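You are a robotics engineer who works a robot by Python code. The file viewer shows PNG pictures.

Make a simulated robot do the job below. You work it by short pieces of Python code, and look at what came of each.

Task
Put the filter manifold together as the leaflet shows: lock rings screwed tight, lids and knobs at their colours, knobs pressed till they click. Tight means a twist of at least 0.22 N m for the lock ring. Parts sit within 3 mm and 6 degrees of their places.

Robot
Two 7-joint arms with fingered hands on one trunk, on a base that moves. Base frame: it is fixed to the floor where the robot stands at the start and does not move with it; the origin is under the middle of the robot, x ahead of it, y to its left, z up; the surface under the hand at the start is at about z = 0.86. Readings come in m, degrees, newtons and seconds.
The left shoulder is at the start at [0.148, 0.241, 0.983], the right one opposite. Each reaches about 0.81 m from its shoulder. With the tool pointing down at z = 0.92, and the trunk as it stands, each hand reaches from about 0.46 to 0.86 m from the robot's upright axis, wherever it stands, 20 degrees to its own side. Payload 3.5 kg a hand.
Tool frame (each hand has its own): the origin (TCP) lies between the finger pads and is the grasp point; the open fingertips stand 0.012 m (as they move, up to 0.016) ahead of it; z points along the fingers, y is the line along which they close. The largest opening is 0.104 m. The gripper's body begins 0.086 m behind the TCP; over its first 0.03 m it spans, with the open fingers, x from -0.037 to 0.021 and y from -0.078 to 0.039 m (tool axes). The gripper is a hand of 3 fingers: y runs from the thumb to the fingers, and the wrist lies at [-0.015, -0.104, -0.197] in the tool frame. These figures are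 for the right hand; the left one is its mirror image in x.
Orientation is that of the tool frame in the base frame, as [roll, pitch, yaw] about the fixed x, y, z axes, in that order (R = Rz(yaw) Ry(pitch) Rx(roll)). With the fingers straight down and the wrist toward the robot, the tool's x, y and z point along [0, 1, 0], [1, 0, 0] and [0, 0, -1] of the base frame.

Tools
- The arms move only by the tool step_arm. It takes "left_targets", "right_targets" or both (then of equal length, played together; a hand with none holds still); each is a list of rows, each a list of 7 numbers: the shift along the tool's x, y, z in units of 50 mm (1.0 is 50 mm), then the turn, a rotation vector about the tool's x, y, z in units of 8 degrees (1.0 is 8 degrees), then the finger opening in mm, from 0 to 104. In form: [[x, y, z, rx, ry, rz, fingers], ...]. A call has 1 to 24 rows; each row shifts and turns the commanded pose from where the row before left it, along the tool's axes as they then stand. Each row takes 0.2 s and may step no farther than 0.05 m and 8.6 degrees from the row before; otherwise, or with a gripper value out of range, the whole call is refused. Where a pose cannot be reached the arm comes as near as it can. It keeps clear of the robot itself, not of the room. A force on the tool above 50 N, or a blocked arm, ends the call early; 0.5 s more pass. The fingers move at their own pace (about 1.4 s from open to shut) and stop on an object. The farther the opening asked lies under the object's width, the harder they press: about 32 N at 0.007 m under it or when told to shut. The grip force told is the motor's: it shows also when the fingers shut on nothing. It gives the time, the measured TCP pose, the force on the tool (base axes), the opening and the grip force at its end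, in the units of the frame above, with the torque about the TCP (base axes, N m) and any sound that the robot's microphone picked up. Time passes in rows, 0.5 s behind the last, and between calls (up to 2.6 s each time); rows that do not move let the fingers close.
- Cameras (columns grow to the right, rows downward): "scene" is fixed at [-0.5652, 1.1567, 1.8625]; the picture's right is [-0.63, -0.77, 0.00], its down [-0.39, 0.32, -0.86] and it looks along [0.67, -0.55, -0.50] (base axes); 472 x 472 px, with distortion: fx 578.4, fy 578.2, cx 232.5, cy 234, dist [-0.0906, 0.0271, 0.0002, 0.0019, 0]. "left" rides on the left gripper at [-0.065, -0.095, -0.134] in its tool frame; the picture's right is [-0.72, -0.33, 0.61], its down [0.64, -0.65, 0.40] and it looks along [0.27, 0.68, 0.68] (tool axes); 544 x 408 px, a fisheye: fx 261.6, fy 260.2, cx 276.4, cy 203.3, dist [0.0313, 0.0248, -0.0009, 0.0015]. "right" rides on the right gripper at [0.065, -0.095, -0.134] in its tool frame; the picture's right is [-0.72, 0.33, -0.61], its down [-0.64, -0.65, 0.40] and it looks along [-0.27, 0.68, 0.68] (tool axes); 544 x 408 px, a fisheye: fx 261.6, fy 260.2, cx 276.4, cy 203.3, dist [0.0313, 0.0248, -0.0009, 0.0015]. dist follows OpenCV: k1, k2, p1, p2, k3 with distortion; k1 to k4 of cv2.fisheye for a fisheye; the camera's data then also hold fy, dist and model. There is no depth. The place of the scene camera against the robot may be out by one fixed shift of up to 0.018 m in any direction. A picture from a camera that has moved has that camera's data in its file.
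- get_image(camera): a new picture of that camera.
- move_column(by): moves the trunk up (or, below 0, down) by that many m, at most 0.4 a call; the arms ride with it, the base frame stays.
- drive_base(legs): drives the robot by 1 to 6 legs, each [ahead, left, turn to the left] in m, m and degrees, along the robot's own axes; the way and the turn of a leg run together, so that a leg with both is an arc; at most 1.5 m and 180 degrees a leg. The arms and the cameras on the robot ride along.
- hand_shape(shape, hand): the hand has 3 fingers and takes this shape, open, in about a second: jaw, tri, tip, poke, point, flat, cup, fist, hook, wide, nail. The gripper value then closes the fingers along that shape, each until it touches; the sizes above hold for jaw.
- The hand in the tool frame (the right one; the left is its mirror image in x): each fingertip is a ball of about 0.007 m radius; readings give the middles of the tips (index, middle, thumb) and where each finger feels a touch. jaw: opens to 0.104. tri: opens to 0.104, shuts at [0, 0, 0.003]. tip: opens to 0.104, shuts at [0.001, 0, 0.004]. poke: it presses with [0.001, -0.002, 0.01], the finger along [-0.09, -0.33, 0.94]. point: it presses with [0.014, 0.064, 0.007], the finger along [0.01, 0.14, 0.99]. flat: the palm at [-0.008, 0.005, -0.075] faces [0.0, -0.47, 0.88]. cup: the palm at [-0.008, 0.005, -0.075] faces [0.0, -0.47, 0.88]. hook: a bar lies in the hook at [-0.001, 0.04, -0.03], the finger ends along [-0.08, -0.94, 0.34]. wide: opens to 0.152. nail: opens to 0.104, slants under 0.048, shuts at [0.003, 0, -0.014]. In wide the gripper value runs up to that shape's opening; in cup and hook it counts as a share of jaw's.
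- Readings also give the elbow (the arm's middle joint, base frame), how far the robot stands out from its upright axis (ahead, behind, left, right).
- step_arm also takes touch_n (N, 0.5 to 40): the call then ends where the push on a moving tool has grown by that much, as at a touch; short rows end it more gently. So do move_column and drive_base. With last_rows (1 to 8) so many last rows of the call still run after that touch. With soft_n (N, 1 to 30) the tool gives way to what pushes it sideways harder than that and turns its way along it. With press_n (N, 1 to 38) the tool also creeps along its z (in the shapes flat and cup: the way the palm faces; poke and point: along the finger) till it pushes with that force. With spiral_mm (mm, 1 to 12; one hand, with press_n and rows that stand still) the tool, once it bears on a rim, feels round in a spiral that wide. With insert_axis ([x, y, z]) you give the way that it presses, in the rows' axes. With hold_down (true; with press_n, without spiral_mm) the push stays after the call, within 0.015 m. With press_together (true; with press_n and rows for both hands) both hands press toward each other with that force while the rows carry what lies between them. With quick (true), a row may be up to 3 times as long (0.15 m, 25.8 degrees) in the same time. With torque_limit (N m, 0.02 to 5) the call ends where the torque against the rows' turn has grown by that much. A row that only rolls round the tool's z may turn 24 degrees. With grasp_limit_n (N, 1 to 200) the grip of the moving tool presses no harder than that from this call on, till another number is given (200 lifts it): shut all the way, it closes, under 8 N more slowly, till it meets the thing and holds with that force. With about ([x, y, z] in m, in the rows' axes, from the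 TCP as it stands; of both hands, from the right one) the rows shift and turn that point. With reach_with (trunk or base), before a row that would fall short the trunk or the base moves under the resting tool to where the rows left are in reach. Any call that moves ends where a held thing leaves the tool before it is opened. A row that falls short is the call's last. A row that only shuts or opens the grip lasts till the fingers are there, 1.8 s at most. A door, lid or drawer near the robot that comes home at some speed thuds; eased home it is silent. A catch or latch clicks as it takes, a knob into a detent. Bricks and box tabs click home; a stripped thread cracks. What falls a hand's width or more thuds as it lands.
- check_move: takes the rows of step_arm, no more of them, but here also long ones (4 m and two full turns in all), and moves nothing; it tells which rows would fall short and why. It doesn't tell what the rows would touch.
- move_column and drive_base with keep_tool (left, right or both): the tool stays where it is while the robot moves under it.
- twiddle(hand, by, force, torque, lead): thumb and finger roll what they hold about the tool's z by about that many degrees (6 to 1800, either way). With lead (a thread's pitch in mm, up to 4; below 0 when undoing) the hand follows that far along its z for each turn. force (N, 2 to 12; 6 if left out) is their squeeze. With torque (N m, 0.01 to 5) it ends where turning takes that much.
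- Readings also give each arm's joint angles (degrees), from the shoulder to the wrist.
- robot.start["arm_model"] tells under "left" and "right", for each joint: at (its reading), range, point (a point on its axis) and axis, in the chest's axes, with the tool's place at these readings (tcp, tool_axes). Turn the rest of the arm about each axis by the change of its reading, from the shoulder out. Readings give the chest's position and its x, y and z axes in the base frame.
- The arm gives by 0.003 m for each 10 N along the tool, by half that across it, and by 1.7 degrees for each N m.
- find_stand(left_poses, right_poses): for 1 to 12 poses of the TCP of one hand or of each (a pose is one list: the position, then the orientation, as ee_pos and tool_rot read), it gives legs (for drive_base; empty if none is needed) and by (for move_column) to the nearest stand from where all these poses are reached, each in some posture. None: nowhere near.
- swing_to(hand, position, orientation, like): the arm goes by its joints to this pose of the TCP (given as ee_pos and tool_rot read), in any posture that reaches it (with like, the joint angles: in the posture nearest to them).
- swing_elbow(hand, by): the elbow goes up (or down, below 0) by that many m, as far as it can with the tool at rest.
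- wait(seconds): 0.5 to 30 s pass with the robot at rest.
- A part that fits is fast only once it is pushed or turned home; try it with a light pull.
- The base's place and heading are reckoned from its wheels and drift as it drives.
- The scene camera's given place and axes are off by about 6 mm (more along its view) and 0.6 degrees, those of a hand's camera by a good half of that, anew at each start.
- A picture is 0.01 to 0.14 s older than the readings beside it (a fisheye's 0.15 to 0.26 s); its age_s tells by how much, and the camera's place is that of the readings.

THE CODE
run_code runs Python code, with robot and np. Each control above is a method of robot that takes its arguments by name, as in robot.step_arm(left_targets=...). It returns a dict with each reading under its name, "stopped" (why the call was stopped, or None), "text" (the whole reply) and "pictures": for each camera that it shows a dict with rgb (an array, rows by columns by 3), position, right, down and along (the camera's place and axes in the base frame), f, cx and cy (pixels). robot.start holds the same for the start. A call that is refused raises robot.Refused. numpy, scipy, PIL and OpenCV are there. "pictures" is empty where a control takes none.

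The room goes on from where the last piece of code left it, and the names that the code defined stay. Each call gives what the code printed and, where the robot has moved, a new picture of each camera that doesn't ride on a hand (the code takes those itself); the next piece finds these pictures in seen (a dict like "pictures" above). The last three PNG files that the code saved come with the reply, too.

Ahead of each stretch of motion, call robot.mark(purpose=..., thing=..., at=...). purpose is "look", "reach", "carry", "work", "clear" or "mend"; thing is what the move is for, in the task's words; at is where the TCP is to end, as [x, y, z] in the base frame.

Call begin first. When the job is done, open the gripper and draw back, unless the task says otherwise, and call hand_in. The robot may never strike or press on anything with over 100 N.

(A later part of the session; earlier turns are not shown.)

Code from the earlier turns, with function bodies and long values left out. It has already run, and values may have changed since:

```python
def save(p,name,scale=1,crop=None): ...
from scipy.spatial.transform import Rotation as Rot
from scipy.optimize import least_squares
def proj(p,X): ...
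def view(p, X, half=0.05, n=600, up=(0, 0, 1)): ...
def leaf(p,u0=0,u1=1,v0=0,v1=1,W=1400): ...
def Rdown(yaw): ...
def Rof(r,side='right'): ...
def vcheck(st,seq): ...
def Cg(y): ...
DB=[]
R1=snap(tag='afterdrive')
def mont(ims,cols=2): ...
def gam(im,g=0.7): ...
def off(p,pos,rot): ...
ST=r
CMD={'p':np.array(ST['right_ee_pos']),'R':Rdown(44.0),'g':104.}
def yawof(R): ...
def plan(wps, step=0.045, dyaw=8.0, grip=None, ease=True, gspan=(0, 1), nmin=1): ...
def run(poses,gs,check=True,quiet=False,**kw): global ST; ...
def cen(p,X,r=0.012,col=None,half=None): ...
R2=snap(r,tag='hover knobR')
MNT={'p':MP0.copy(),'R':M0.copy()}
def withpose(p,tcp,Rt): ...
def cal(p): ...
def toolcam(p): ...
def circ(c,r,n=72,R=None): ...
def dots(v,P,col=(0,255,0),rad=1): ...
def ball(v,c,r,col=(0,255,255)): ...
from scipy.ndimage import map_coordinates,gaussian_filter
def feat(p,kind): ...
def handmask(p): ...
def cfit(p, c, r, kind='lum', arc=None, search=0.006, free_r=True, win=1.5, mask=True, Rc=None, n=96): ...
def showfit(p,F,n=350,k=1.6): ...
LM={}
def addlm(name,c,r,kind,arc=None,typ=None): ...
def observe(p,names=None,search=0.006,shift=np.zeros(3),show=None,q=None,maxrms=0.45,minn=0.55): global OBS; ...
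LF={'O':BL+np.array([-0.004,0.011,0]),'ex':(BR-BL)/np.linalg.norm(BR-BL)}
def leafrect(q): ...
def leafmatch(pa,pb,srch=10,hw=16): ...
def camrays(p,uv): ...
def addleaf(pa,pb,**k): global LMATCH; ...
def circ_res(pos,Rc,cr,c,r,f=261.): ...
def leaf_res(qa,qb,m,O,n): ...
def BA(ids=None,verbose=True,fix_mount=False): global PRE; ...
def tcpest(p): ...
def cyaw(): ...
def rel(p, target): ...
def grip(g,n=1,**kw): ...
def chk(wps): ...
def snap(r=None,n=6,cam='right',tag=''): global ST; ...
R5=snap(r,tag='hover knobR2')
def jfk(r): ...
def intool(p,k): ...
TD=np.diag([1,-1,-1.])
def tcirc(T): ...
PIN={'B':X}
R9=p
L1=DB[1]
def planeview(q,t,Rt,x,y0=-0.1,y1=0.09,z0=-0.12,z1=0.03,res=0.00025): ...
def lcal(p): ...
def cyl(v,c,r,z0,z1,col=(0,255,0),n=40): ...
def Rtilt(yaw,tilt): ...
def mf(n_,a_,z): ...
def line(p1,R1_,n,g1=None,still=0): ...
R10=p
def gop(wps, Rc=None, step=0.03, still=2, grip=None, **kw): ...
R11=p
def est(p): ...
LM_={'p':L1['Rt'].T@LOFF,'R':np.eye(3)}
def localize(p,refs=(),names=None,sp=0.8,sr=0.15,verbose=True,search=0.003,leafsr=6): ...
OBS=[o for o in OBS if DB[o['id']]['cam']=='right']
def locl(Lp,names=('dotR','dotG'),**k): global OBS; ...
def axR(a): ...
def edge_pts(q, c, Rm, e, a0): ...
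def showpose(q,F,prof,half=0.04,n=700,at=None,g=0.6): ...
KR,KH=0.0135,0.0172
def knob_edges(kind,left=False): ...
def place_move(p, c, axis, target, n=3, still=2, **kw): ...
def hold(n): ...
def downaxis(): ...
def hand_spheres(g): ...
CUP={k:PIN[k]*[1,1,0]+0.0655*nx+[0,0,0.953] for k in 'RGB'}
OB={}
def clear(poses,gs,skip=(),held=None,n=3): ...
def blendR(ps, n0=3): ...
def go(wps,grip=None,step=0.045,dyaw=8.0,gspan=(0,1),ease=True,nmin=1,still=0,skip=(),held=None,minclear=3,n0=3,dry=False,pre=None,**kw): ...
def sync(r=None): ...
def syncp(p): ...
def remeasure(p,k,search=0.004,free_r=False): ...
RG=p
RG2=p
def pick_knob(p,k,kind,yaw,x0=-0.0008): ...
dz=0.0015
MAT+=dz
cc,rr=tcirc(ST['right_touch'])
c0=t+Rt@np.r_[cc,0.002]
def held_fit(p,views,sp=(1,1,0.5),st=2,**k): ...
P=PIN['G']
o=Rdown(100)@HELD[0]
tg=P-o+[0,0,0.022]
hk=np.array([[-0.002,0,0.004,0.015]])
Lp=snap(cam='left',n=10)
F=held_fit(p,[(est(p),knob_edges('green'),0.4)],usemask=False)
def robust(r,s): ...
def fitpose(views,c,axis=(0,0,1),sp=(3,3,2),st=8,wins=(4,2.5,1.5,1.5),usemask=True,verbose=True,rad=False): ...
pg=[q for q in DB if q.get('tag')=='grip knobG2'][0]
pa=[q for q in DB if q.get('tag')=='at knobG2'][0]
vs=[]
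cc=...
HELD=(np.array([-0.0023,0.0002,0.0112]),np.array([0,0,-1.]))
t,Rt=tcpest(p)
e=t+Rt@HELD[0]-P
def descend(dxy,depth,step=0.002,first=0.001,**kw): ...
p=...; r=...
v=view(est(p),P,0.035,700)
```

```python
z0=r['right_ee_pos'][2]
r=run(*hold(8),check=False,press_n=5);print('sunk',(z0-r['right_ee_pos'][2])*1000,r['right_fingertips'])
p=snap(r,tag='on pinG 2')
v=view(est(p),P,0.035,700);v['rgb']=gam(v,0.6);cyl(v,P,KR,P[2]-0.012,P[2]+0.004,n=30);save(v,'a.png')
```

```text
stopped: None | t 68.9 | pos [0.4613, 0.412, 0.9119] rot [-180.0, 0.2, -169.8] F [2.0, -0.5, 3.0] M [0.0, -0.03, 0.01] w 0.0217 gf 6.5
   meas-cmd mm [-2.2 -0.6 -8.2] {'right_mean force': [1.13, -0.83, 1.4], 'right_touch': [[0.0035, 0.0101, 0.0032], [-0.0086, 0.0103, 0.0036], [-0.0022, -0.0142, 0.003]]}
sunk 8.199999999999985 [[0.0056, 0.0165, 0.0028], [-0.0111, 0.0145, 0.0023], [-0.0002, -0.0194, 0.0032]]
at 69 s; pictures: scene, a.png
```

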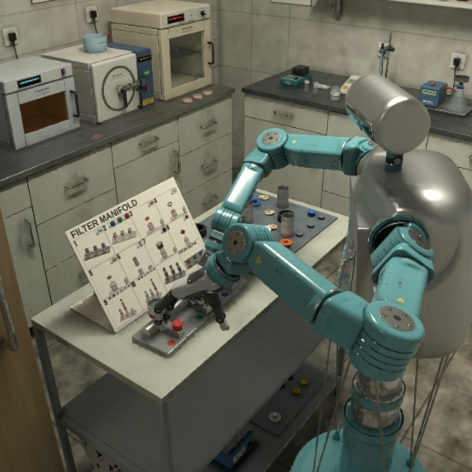

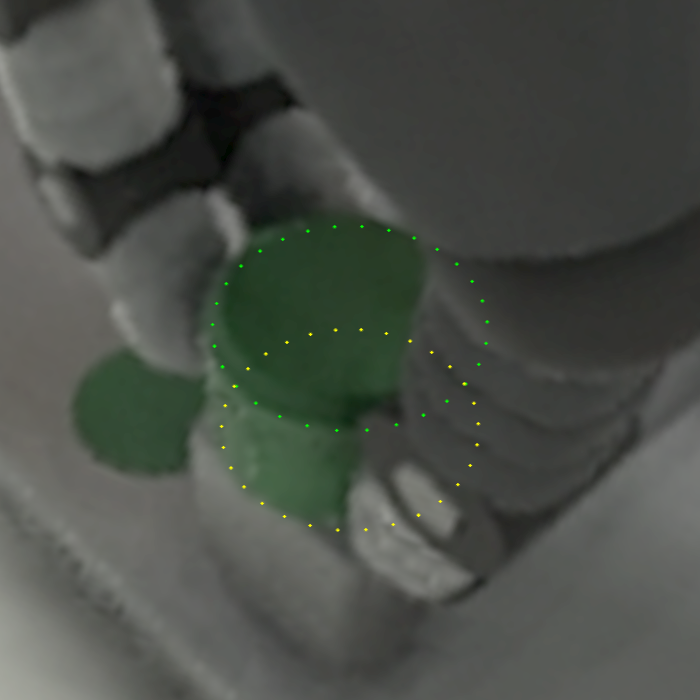

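```python
def snap_home(g=16.0):
    r=run(hold(2)[0],[g,g],check=False)
    r=run(*hold(6),check=False,press_n=16);heard=r.get('heard')
    if not heard: return False
    c=CMD['p'].copy();Rc=CMD['R'].copy();z=r['right_ee_pos'][2]
    r=run([(c+[0,0,0.005],Rc),(c+[0,0,0.009],Rc)]+[(c+[0,0,0.012],Rc)]*3,[CMD['g']]*5,check=False)
    print('rose',(r['right_ee_pos'][2]-z)*1000);return True
print(snap_home())
```

```text
stopped: None | t 70.0 | pos [0.4618, 0.4111, 0.91] rot [-180.0, 0.2, -169.8] F [0.9, -2.7, 3.3] M [0.04, -0.01, 0.04] w 0.0179 gf 10.9
   meas-cmd mm [ 0.5 -0.9 -1.9] {'right_mean force': [0.87, -2.22, 2.69], 'right_touch': [[0.0041, 0.0103, 0.0036], [-0.0092, 0.0112, 0.006], [-0.0009, -0.0141, 0.0033]], 'heard': 'snap'}
stopped: None | t 71.7 | pos [0.461, 0.4128, 0.9099] rot [179.7, 0.4, -170.0] F [1.3, -5.0, 14.5] M [-0.02, -0.1, -0.05] w 0.0194 gf 17.9
   meas-cmd mm [-0.3  0.8 -2. ] {'right_mean force': [1.49, -4.44, 13.39], 'right_touch': [[0.0037, 0.0082, 0.0025], [-0.0076, 0.0102, 0.0059], [-0.0009, -0.0155, 0.0024]]}
False
at 72 s; pictures: scene
```

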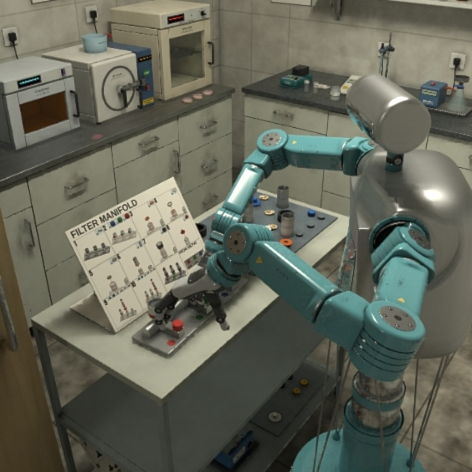

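```python
def pulltest(up):
    c=CMD['p'].copy();Rc=CMD['R'].copy();z=ST['right_ee_pos'][2]
    r=run([(c+[0,0,up*0.4],Rc),(c+[0,0,up*0.75],Rc)]+[(c+[0,0,up],Rc)]*3,[CMD['g']]*5,check=False)
    print('rose %.1f'%((r['right_ee_pos'][2]-z)*1000));return r
def letgo(g,up=0.025,pre=None):
    r=ST;F_=np.array(r.get('right_mean force',r['right_wrist_force']))
    CMD['p']=np.array(r['right_ee_pos'])-F_*[0.0003,0.0003,0.0006]
    c=CMD['p'].copy();Rc=CMD['R'].copy();pre=pre or [(CMD['g']+g)/2,g]
    return run([(c,Rc)]*len(pre)+[(c+[0,0,up*0.25],Rc),(c+[0,0,up],Rc)],[float(x) for x in pre]+[float(g)]*2,check=False)
r=pulltest(0.0115)
assert r['right_mean force'][2]<-2.5
robot.mark(purpose='clear',thing='green knob',at=[0.461,0.412,0.94])
r=letgo(40);sync()
k=LM['knobB']['c']
for y in (50,60,70,80,90):
    c0=dict(CMD);CMD['p']=np.array([k[0],k[1],0.92]);CMD['R']=Rdown(y);CMD['g']=42
    print(y,clear([(np.array([k[0],k[1],0.88]),Rdown(y))],[42],skip=['knobB']));CMD.update(c0)
W=[(0.475,0.385,0.985,98),(0.6,0.16,0.99,88),(0.655,-0.08,0.99,75),(k[0],k[1]+0.01,0.96,70),(k[0],k[1],0.94,70),(k[0],k[1],0.917,70)]
go(W,grip=43,dry=True)
```

```text
stopped: None | t 73.2 | pos [0.4611, 0.4115, 0.9116] rot [180.0, 0.1, -170.1] F [1.2, -1.0, -4.6] M [0.01, -0.04, -0.06] w 0.0178 gf 11.2
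   meas-cmd mm [ 0.1 -1.3 -9.8] {'right_mean force': [1.42, -1.57, -3.93], 'right_touch': [[0.004, 0.0103, 0.0025], [-0.0083, 0.0106, 0.0055], [-0.0018, -0.0141, 0.0027]]}
rose 1.7
stopped: None | t 76.3 | pos [0.4618, 0.4121, 0.9382] rot [180.0, 0.1, -170.0] F [1.1, 0.0, 0.2] M [0.01, -0.03, -0.02] w 0.04 gf 0.1
   meas-cmd mm [ 1.1  0.1 -0.8] {}
50 {'st3': (0.7, 0, 10), 'ring3': (19.4, 0, 2)}
60 {'st3': (5.7, 0, 10), 'ring3': (17.3, 0, 2)}
70 {'st3': (10.6, 0, 10), 'ring3': (17.5, 0, 2)}
80 {'st3': (15.4, 0, 10), 'ring3': (16.5, 0, 7)}
90 {'ring3': (16.8, 0, 7), 'st3': (20.0, 0, 10)}
rows 18 clearance {'pinG': (18.7, 0, 0), 'cupG': (19.2, 1, 5)}
None
at 76 s; pictures: scene
```

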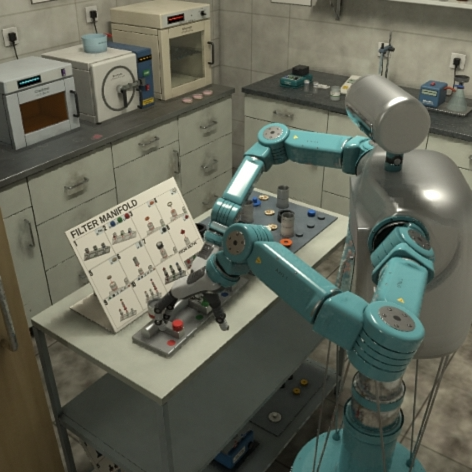

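```python
robot.mark(purpose='reach',thing='blue knob',at=[k[0],k[1],0.881])
W=[(0.475,0.385,0.985,98),(0.6,0.16,0.99,88),(0.655,-0.08,0.99,80),(k[0],k[1]+0.01,0.96,75),(k[0],k[1],0.94,75),(k[0],k[1],0.917,75)]
r=go(W,grip=43.5,still=2,gspan=(0,0.05))
p=snap(r,tag='hover knobB');RB=p;save(p,'r.png',2)
observe(p,search=0.005,show='a.png');localize(p,[R5]);print(intool(p,'knobB'));F=remeasure(p,'knobB')
```

```text
rows 18 clearance {'pinG': (18.8, 0, 0), 'cupG': (19.2, 1, 5)}
stopped: None | t 80.3 | pos [0.6741, -0.2273, 0.9181] rot [-179.8, -0.2, 165.1] F [-0.1, -0.8, -1.0] M [0.01, 0.0, 0.02] w 0.0435 gf 0.1
   meas-cmd mm [-0.4 -0.4  1.1] {'right_mean force': [0.42, 0.32, -0.44]}
gask1 [0.55   0.1316 0.881 ] r 19.06 rms 0.10 n 1.00 
gask2 [0.5632 0.061  0.881 ] r 19.44 rms 0.05 n 1.00 
gask3 [ 0.5829 -0.0131  0.881 ] r 19.50 rms 0.04 n 1.00 
sup1 [0.6342 0.1529 0.8995] r 23.54 rms 0.21 n 1.00 
sup2 [0.6516 0.0806 0.8995] r 24.03 rms 0.09 n 1.00 
sup3 [0.6656 0.0076 0.8995] r 26.94 rms 0.13 n 0.47 BAD
ring1 [0.8224 0.164  0.8949] r 25.01 rms 0.26 n 1.00 
ring2 [0.7525 0.0436 0.8949] r 21.35 rms 0.16 n 0.97 
ring3 [ 0.7065 -0.1322  0.8949] r 20.68 rms 0.18 n 0.41 BAD
knobB [ 0.6734 -0.2284  0.883 ] r 13.71 rms 0.22 n 0.66 
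loc right 36 [0.69 0.88 0.65 0.12 0.13 0.05] sd [0.16 0.17 0.25 0.03 0.04 0.02] [('gask1', 0.6), ('gask2', 0.5), ('gask3', 0.5), ('sup1', 0.7), ('sup2', 0.5), ('ring1', 6.2), ('ring2', 0.7), ('knobB', 0.8)] [(25, 0.5)]
[-0.0001 -0.0005  0.0358]
knobB shift mm [-0.2 -0.1  0. ] rms 0.23 n 0.68 r 13.62
at 80 s; pictures: scene, r.png, a.png
```

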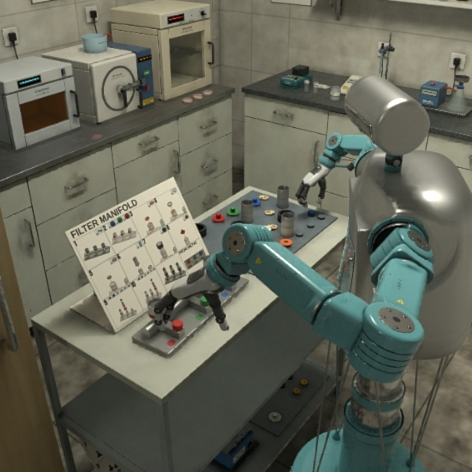

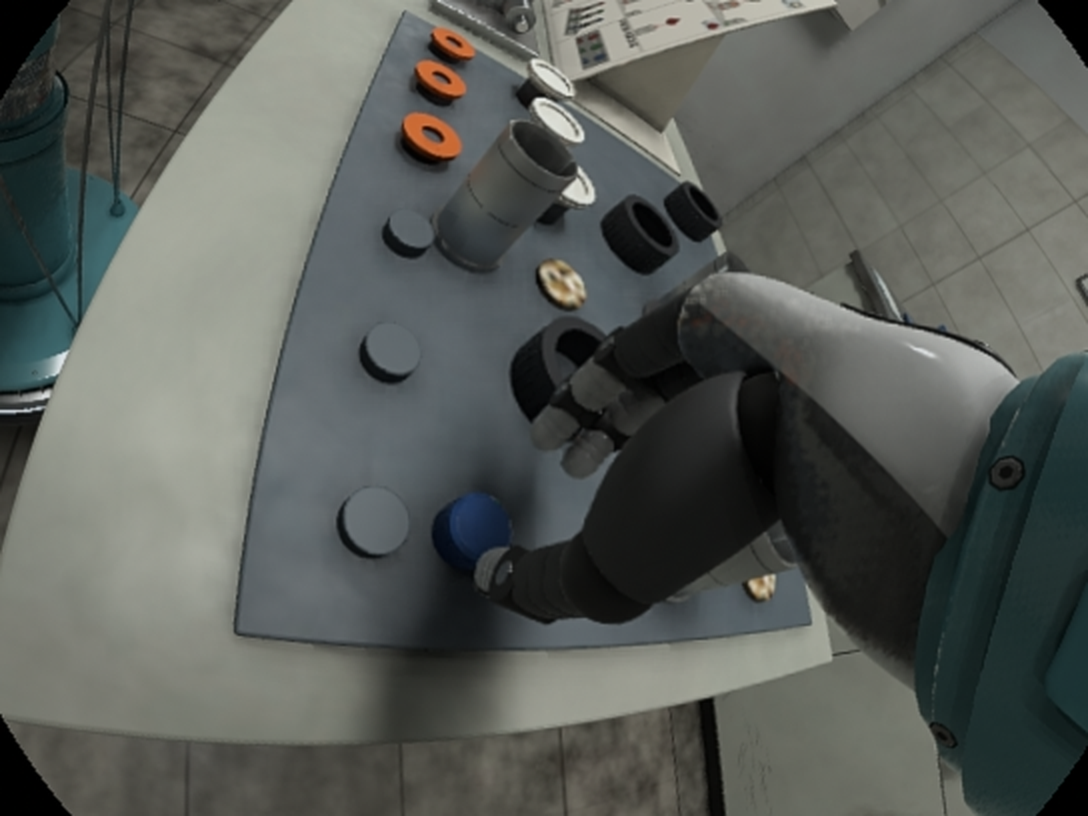

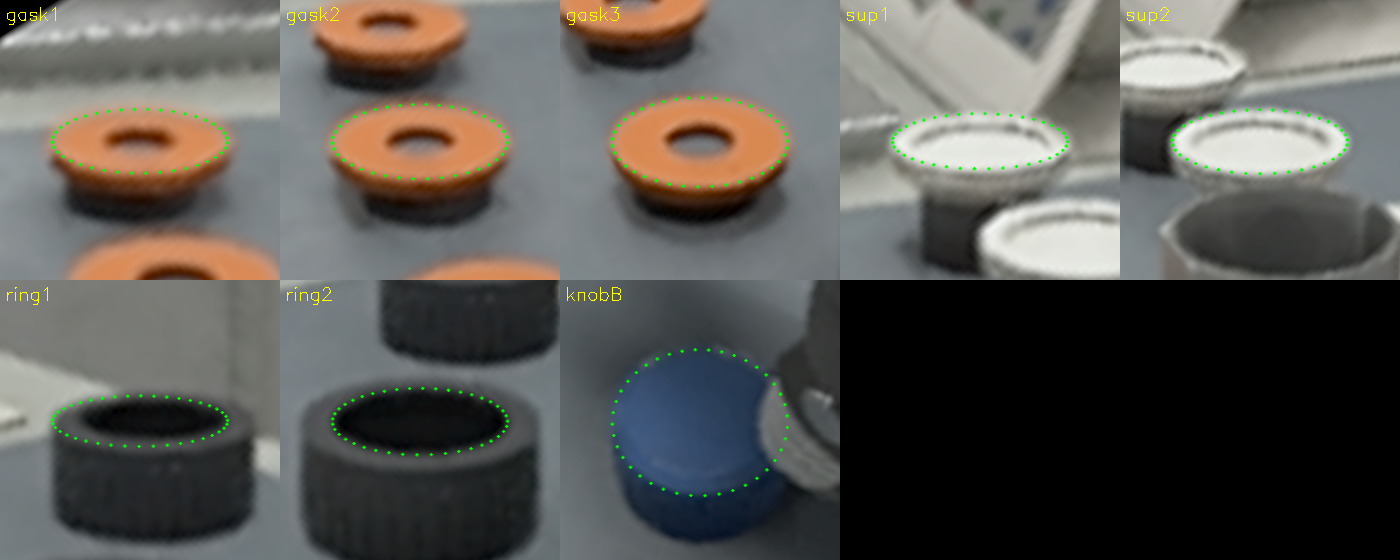

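```python
OBS=[o for o in OBS if o['lm']!='ring1'];LM['ring1']['c'][:2]=[0.830,0.169]
F=cfit(est(RG2),LM['ring1']['c'],0.0218,'dark',(180,110),0.004);print(F['c'],F['r'],F['rms']);LM['ring1']['c'][:2]=F['c'][:2];OB['ring1'][:2]=F['c'][:2]
def pick_knob(p,k,kind,yaw,x0=-0.0008):
    F=remeasure(p,k);assert F and F['rms']<0.4
    syncp(p);tg=np.r_[F['c'][:2],MAT+0.0143]-Rdown(yaw)@[x0,0,0]
    r=go([(*tg,yaw)],step=0.015,skip=[k],still=2,n0=2)
    p=snap(r,tag='at '+k);zt=r['right_ee_pos'][2]-LM[k]['c'][2]
    F=cfit(toolcam(p),[x0,0,zt],0.0136,kind,(180,95),0.006,Rc=TD,free_r=False);print(F and (F['c'],F['rms'],F['n']))
    ims=[gam(view(toolcam(p),[0,0,0],0.05,700,up=(0,0,-1)))]
    if F and abs(F['c'][0]-x0)<0.0018 and abs(F['c'][1])<0.003 and F['rms']<0.4:
        r=run(hold(5)[0],[33.,28.,23.5,18.8,18.8],check=False);print(r['right_fingertips'])
        p=snap(r,tag='grip '+k);ims.append(gam(view(toolcam(p),[0,0,0],0.05,700,up=(0,0,-1))))
        if 'right_touch' in r: LM[k]['alive']=False;OB.pop(k)
    save(mont(ims),'a.png');return p
p=pick_knob(p,'knobB','blue',75)
```

```text
[0.8301 0.168  0.8949] 0.0219114734400032 0.1320603597494865
knobB shift mm [-0.2 -0.1  0. ] rms 0.23 n 0.68 r 13.62
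rows 4 clearance {'st3': (12.3, 3, 10), 'ring3': (17.3, 3, 7)}
stopped: None | t 81.6 | pos [0.6737, -0.2273, 0.8786] rot [-179.9, 0.5, 165.0] F [0.5, -0.4, 0.7] M [-0.02, 0.01, -0.06] w 0.0435 gf 0.2
   meas-cmd mm [ 0.2 -0.5 -1.7] {'right_mean force': [0.44, -0.27, -0.51]}
None
at 82 s; pictures: scene, a.png
```

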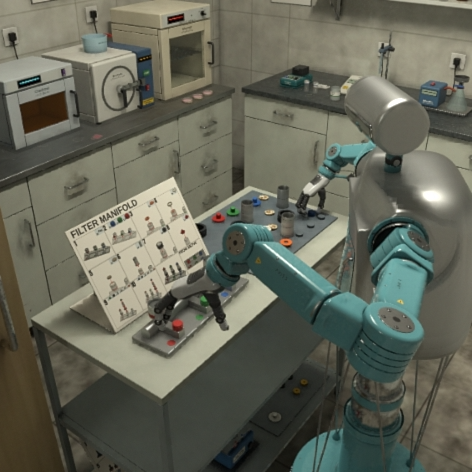

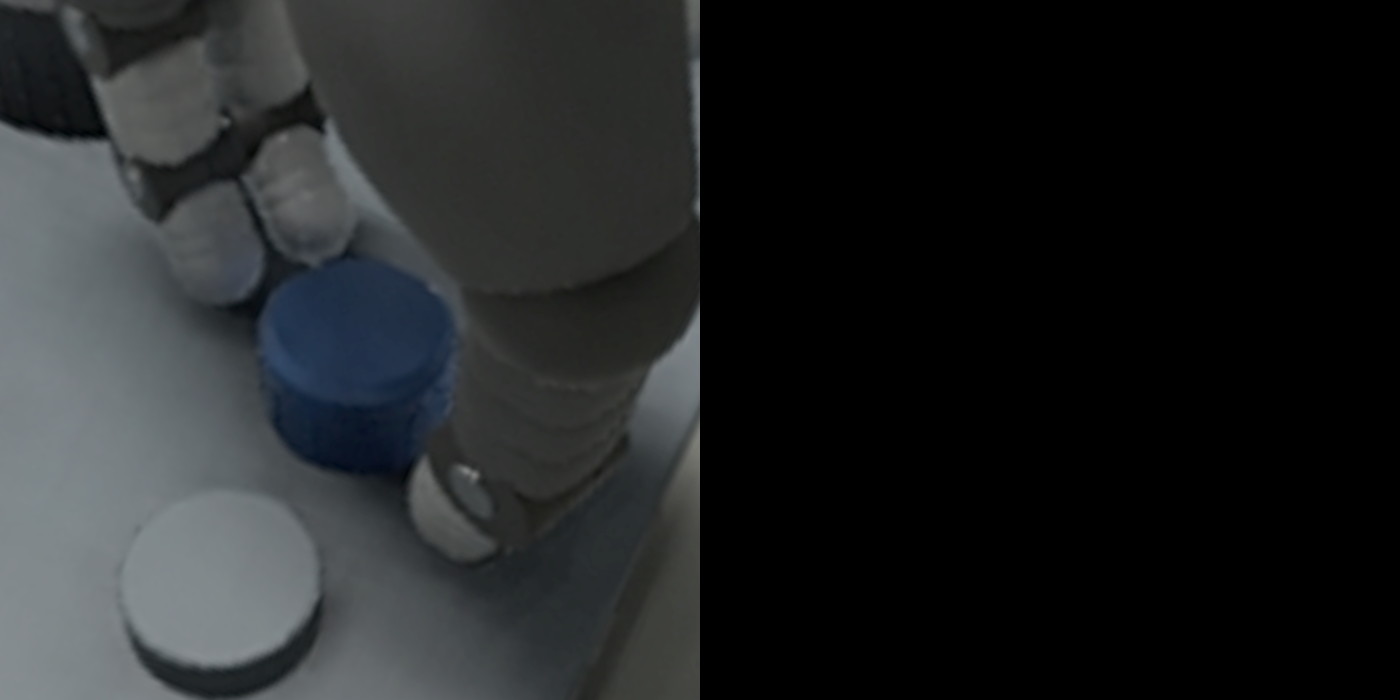

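```python
F=cfit(toolcam(p),[-0.001,0,-0.0044],0.0136,'blue',(180,95),0.004,Rc=TD,free_r=False,mask=False);print(F['c'],F['rms'])
r=run(hold(5)[0],[33.,28.,23.5,18.8,18.8],check=False);print(r['right_fingertips'],tcirc(r['right_touch']))
assert all(t is not None for t in r['right_touch'])
p=snap(r,tag='grip knobB');LM['knobB']['alive']=False;OB.pop('knobB')
cc,rr=tcirc(r['right_touch']);HELD=(np.array([cc[0],cc[1]+0.0005,0.0115]),np.array([0,0,-1.]))
P=PIN['B'];o=Rdown(100)@HELD[0];tg=P-o+[0,0,0.024];print(tg)
robot.mark(purpose='carry',thing='blue knob',at=list(P-o-[0,0,0.012]))
c=CMD['p']
r=go([(c[0],c[1]+0.002,0.925,75),(0.665,-0.15,0.985,78),(0.635,0.05,0.995,86),(0.535,0.24,0.995,97),(tg[0],tg[1],0.98,100),(*tg,100)],still=2,held=hk,skip=['pinB'])
p=snap(r,tag='hover pinB');localize(p,[R11,R1],['dotG','dotB','gask1']);save(p,'r.png',2)
cc,rr=tcirc(r['right_touch']);print(cc,rr,r['right_fingertips'])
v=view(toolcam(p),[-0.002,0,0.004],0.025,700,up=(0,0,-1));v['rgb']=gam(v,0.55)
dots(v,circ([*cc,0.0115],KR,36),(255,255,0));dots(v,circ([*cc,0.0115-0.016],KR,36));dots(v,circ([*cc,0.0115-0.0175],0.012,36),(255,0,255))
v2=view(est(p),P,0.035,700);v2['rgb']=gam(v2,0.6);cyl(v2,P,0.004,P[2]-0.012,P[2],n=16)
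save(mont([v,v2]),'a.png')
```

```text
[-0.0011 -0.0006 -0.0044] 0.3446577155865236
stopped: None | t 83.5 | pos [0.6737, -0.2271, 0.8789] rot [-179.9, 0.5, 165.0] F [-0.7, -0.4, 0.8] M [0.02, 0.01, 0.01] w 0.0214 gf 18.1
   meas-cmd mm [ 0.2 -0.3 -1.4] {'right_mean force': [-0.04, 0.09, -0.03], 'right_touch': [[0.0055, 0.0147, 0.0034], [-0.0085, 0.0136, 0.0014], [0.0004, -0.0104, 0.0006]]}
[[0.0062, 0.0189, 0.0042], [-0.0109, 0.0172, 0.004], [0.0001, -0.016, 0.0018]] (array([-0.0006,  0.0029]), np.float64(0.013312843901079369))
[0.5033 0.2898 0.9484]
rows 16 clearance {'st3': (13.1, 0, 20)}
stopped: None | t 87.6 | pos [0.5037, 0.2869, 0.9456] rot [-179.7, 0.3, -169.8] F [-0.6, 0.5, -1.1] M [-0.02, -0.03, 0.01] w 0.0209 gf 6.2
   meas-cmd mm [ 0.4 -2.9 -2.8] {'right_mean force': [-0.17, -0.25, -0.12], 'right_touch': [[0.0062, 0.0124, 0.0035], [-0.0075, 0.0125, 0.0029], [0.0013, -0.0119, 0.0021]]}
loc right 39 [ 0.31  0.39  0.32  0.02 -0.03  0.06] sd [0.23 0.35 0.6  0.1  0.12 0.08] [('dotB', 0.5)] [(3, 0.2)]
[-0.0007  0.0012] 0.013211145636961574 [[0.0059, 0.0179, 0.0035], [-0.0109, 0.0172, 0.004], [0.0007, -0.0184, 0.0028]]
at 88 s; pictures: scene, r.png, a.png
```

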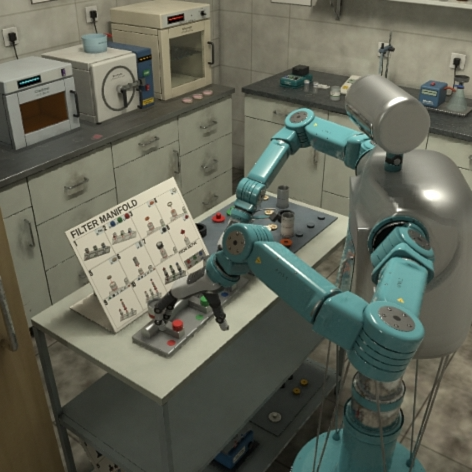

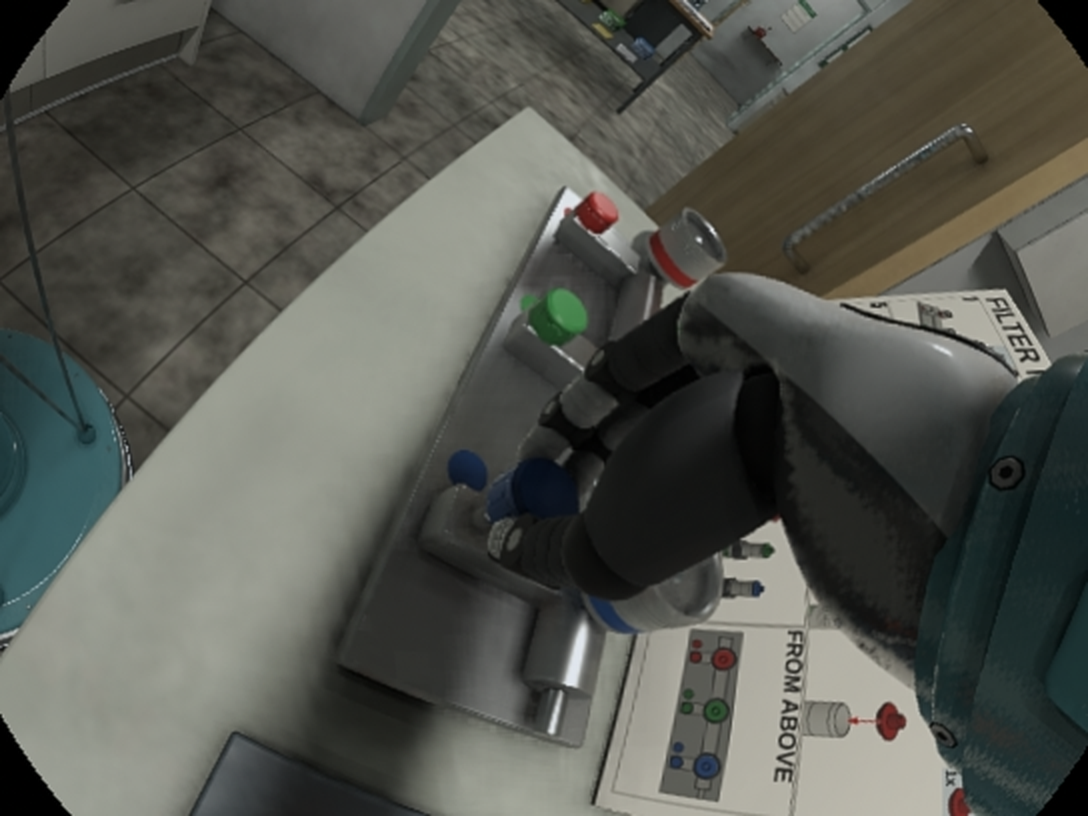

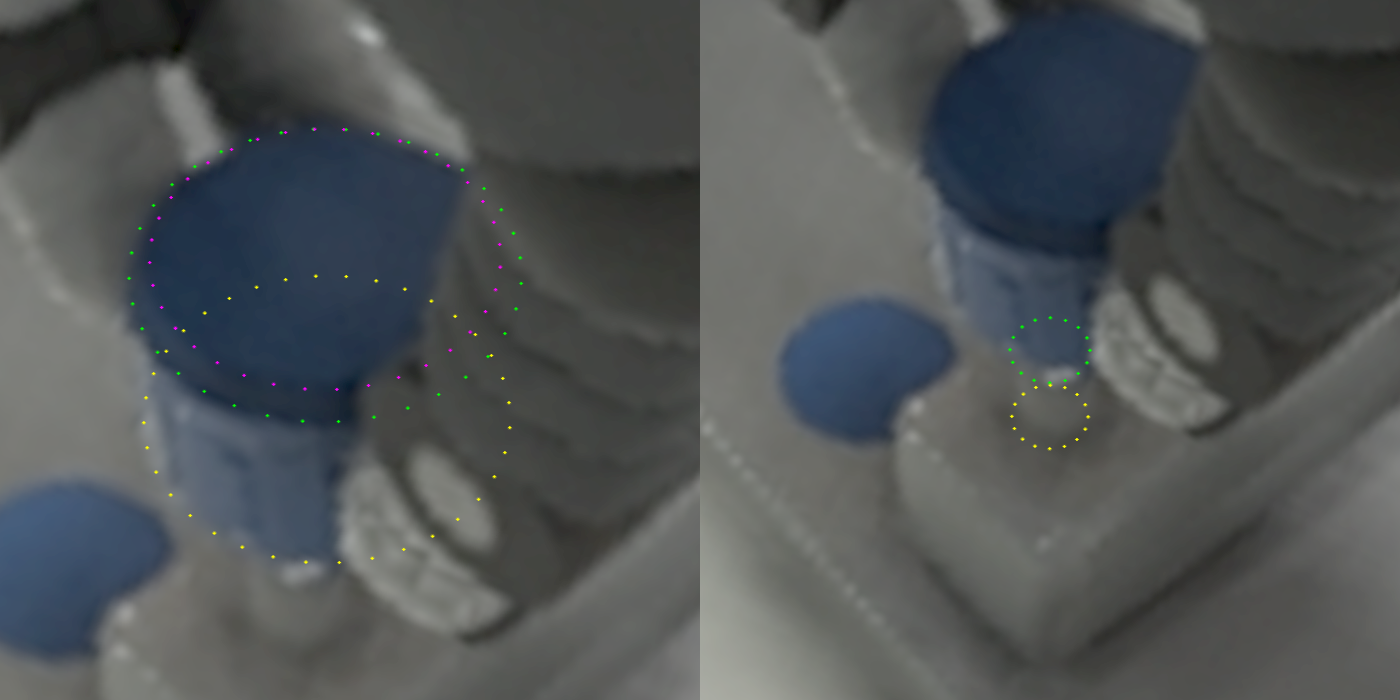

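```python
HELD=(np.array([cc[0],cc[1],0.0115]),np.array([0,0,-1.]));P=PIN['B']+[0.0004,0,0]
localize(p,[R5,R2,R1],['dotB'])
t,Rt=tcpest(p);print((t+Rt@HELD[0]-P)*1000)
r=place_move(p,t+Rt@HELD[0],Rt@HELD[1],P+[0,0,0.004])
p=snap(r,tag='above pinB');localize(p,[R5,R2,R1],['dotB'])
t,Rt=tcpest(p);e=t+Rt@HELD[0]-P;print('err',e*1000,Rt@HELD[1],tcirc(r['right_touch']))
if np.abs(e[:2]).max()<0.002:
    robot.mark(purpose='work',thing='blue knob',at=list(t-[0,0,0.016]))
    r=descend(-e[:2]*0.7,e[2]+0.012,touch_n=5)
    p=snap(r,tag='on pinB')
v=view(est(p),P,0.035,700);v['rgb']=gam(v,0.6);cyl(v,P,KR,P[2]-0.012,P[2]+0.004,n=30);save(v,'a.png')
```

```text
loc right 39 [ 0.29  0.88 -0.39  0.12 -0.05  0.05] sd [0.19 0.19 0.3  0.04 0.11 0.08] [('dotB', 0.6)] [(12, 0.4), (12, 0.2), (3, 0.1)]
[ 0.8868 -4.2572 20.82  ]
stopped: None | t 89.1 | pos [0.5031, 0.2934, 0.9287] rot [179.9, 0.1, -169.9] F [0.0, -0.4, -0.5] M [0.01, -0.02, 0.03] w 0.0207 gf 6.6
   meas-cmd mm [ 0.6 -0.7 -2.9] {'right_mean force': [0.04, 0.44, 0.03], 'right_touch': [[0.0062, 0.0141, 0.0035], [-0.0073, 0.0129, 0.003], [0.0006, -0.012, 0.0012]]}
loc right 40 [ 0.93  0.01 -0.24  0.03 -0.03  0.1 ] sd [0.17 0.16 0.25 0.03 0.09 0.06] [('dotB', 1.2)] [(10, 0.2), (9, 0.1), (6, 0.1)]
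err [0.8727 1.4252 4.0704] [-0.0019 -0.0026  1.    ] (array([0.0005, 0.0017]), np.float64(0.013672280832449597))
stopped: stopped in row 6 (right hand): the force on the tool changed by as much as was asked; the commanded pose now lies on the row's line, as far along as the tool got | t 90.9 | pos [0.5029, 0.2921, 0.9221] rot [179.9, 0.1, -169.9] F [-0.5, -1.0, 1.2] M [-0.02, 0.02, -0.01] w 0.0196 gf 6.3
   meas-cmd mm [ 1.  -1.   6.6] {'right_touch': [[0.0055, 0.0135, 0.0048], [-0.0078, 0.0116, 0.0023], [0.0002, -0.012, 0.0026]], 'stopped in row 6 (right hand)': "the force on the tool changed by as much as was asked; the commanded pose now lies on the row's line, as far along as the tool got"}
sunk 6.6
at 91 s; pictures: scene, a.png
```

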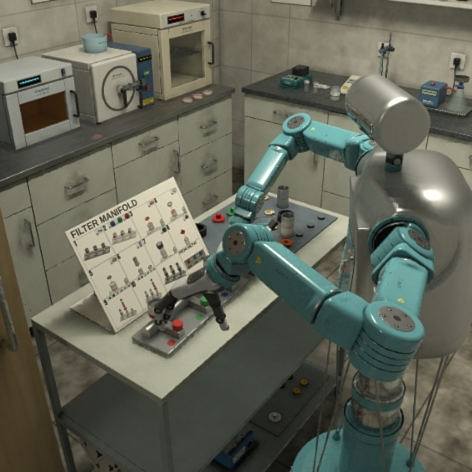

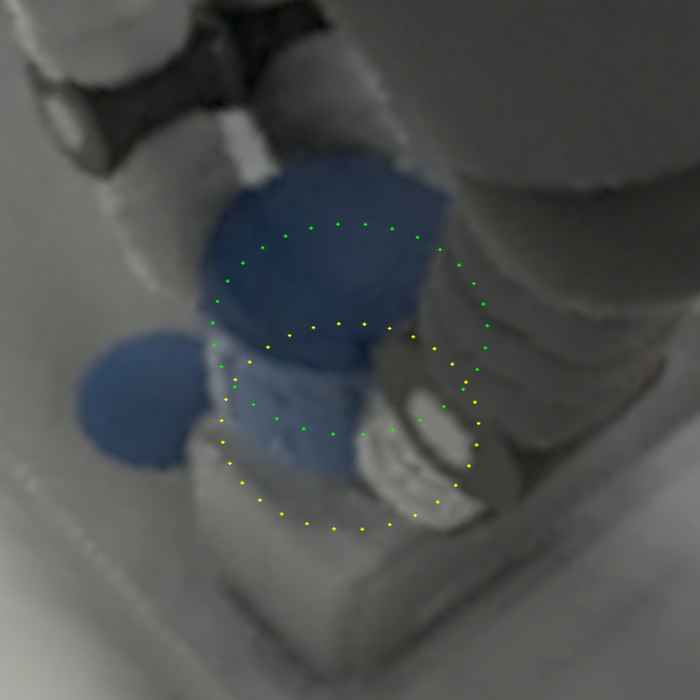

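```python
z0=r['right_ee_pos'][2]
r=run(*hold(7),check=False,press_n=6);s=(z0-r['right_ee_pos'][2])*1000;print('sunk',s,r['right_fingertips']);heard=r.get('heard')
if s>6:
    r=run(hold(5)[0],[15.7]*5,check=False,press_n=14);heard=heard or r.get('heard')
    if heard: r=pulltest(0.0105)
p=snap(r,tag='on pinB 2')
v=view(est(p),P,0.035,700);v['rgb']=gam(v,0.6);cyl(v,P,KR,P[2]-0.012,P[2]+0.004,n=30);save(v,'a.png')
```

```text
stopped: None | t 92.8 | pos [0.5032, 0.2925, 0.9219] rot [179.9, 0.1, -169.9] F [-1.6, -2.9, 6.1] M [-0.04, 0.01, -0.03] w 0.0202 gf 6.9
   meas-cmd mm [ 0.3  0.4 -0.2] {'right_mean force': [-0.59, -2.25, 4.66], 'right_touch': [[0.005, 0.0127, 0.0035], [-0.0083, 0.0115, 0.0027], [0.0008, -0.0125, 0.0028]]}
sunk 0.19999999999997797 [[0.0071, 0.0172, 0.0051], [-0.0103, 0.0168, 0.0046], [-0.0006, -0.0178, 0.003]]
at 93 s; pictures: scene, a.png
```

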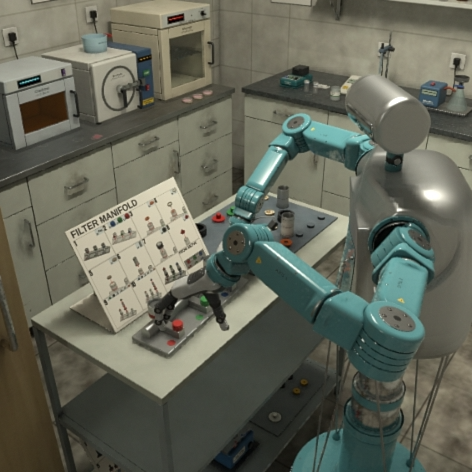

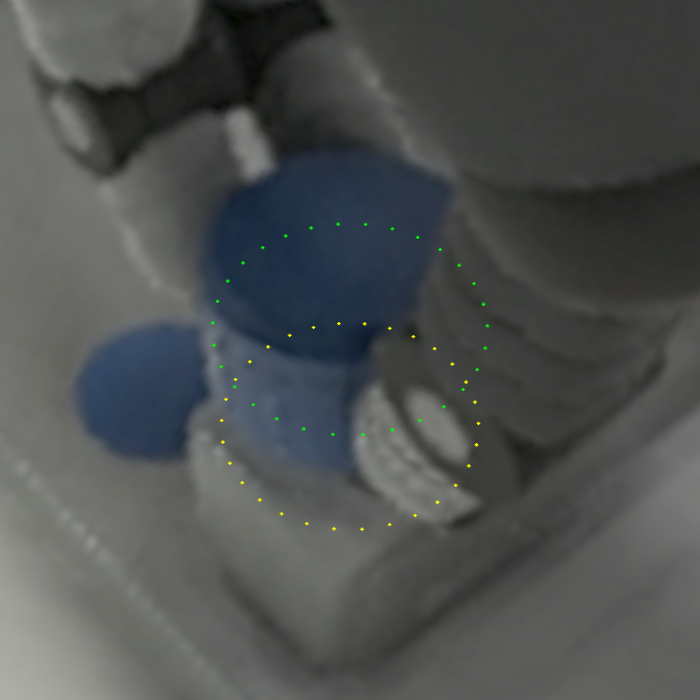

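```python
z0=r['right_ee_pos'][2];c=CMD['p'].copy();Rc=CMD['R'].copy()
ps=[(c+np.array([-0.0006,-0.0017,0])*min(1,(i+1)/3),Rc) for i in range(7)]
r=run(ps,[CMD['g']]*7,check=False,press_n=6);s=(z0-r['right_ee_pos'][2])*1000;print('sunk',s,r['right_fingertips']);heard=r.get('heard')
if s>5:
    r=run(hold(6)[0],[15.7]*6,check=False,press_n=14);heard=heard or r.get('heard')
    if heard: r=pulltest(0.0105)
p=snap(r,tag='on pinB 3')
v=view(est(p),P,0.035,700);v['rgb']=gam(v,0.6);cyl(v,P,KR,P[2]-0.012,P[2]+0.004,n=30);save(v,'a.png')
```

```text
stopped: None | t 94.7 | pos [0.503, 0.2917, 0.9126] rot [179.8, 0.1, -169.8] F [0.3, -0.9, 5.7] M [0.05, 0.03, 0.02] w 0.0215 gf 13.6
   meas-cmd mm [ 0.4  0.9 -9.3] {'right_mean force': [0.07, -0.72, 2.02], 'right_touch': [[0.0054, 0.0127, 0.0032], [-0.0081, 0.0118, 0.0031], [0.0007, -0.0116, 0.002]], 'heard': 'snap'}
sunk 9.300000000000086 [[0.0059, 0.0173, 0.0033], [-0.0104, 0.0153, 0.0025], [-0.0003, -0.0171, 0.0028]]
stopped: None | t 96.5 | pos [0.5032, 0.2924, 0.9104] rot [179.4, 0.2, -169.7] F [-0.5, -3.8, 14.5] M [0.03, -0.01, 0.0] w 0.0201 gf 19.6
   meas-cmd mm [ 0.2  0.7 -2.2] {'right_mean force': [0.43, -4.18, 13.6], 'right_touch': [[0.0051, 0.0135, 0.0023], [-0.008, 0.0106, 0.0055], [0.0006, -0.0125, 0.0028]]}
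stopped: None | t 97.9 | pos [0.5024, 0.2909, 0.9129] rot [179.8, 0.1, -169.7] F [0.2, 0.7, -6.3] M [0.04, -0.05, 0.0] w 0.0189 gf 14.9
   meas-cmd mm [-0.8 -1.5 -8. ] {'right_mean force': [0.4, 0.86, -6.09], 'right_touch': [[0.0049, 0.0139, 0.0037], [-0.0081, 0.0115, 0.0043], [0.0009, -0.0119, 0.0025]]}
rose 2.5
at 98 s; pictures: scene, a.png
```

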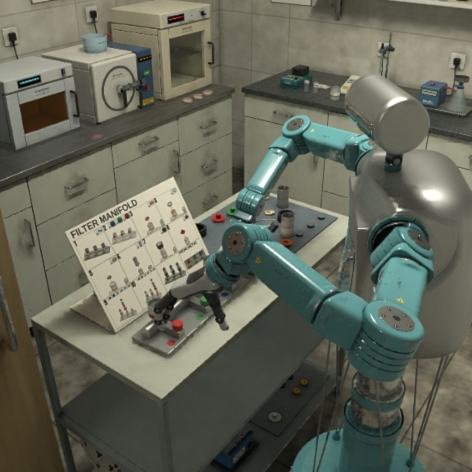

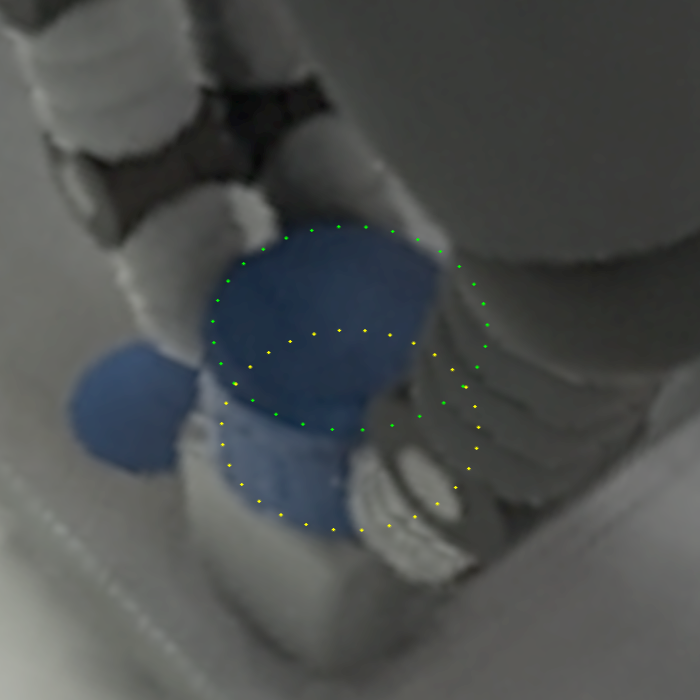

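```python
localize(R9,[],['dotG'],verbose=True);localize(R10,[],['dotG'])
def cupview(q,k,n=600,half=0.035):
    v=view(est(q),CUP[k]-[0,0,0.008],half,n);v['rgb']=gam(v,0.65);return v
vs=[cupview(R1,'G'),cupview(R9,'G'),cupview(R10,'G'),cupview(R5,'B'),cupview(R1,'R'),cupview(L1,'R')]
for v,k in zip(vs,'GGGBRR'):
    dots(v,circ(CUP[k],0.025,24));dots(v,circ(CUP[k],0.022,24),(255,255,0))
save(mont(vs,3),'a.png')
ph=[q for q in DB if q.get('tag')=='hover knobG'][0]
vs=[view(est(q),LM[k]['c']-[0,0,0.008],0.035,600) for q,k in ((R5,'gask1'),(RB,'gask3'),(RG,'sup1'),(RB,'sup1'),(RG,'sup2'),(RB,'sup3'))]
save(mont([gam(v) for v in vs],3),'b.png')
save(np.hstack([leaf(est(q),0.5,1.0,0.3,0.9,900) for q in (R5,ph)]),'c.png')
```

```text
loc right 13 [0. 0. 0. 0. 0. 0.] sd [0.8  0.8  0.8  0.15 0.15 0.22] [] []
loc right 15 [ 0.75 -0.31  0.24 -0.03  0.02  0.02] sd [0.23 0.38 0.55 0.15 0.15 0.22] [('dotG', 1.2)] []
at 98 s; pictures: a.png, b.png, c.png
```

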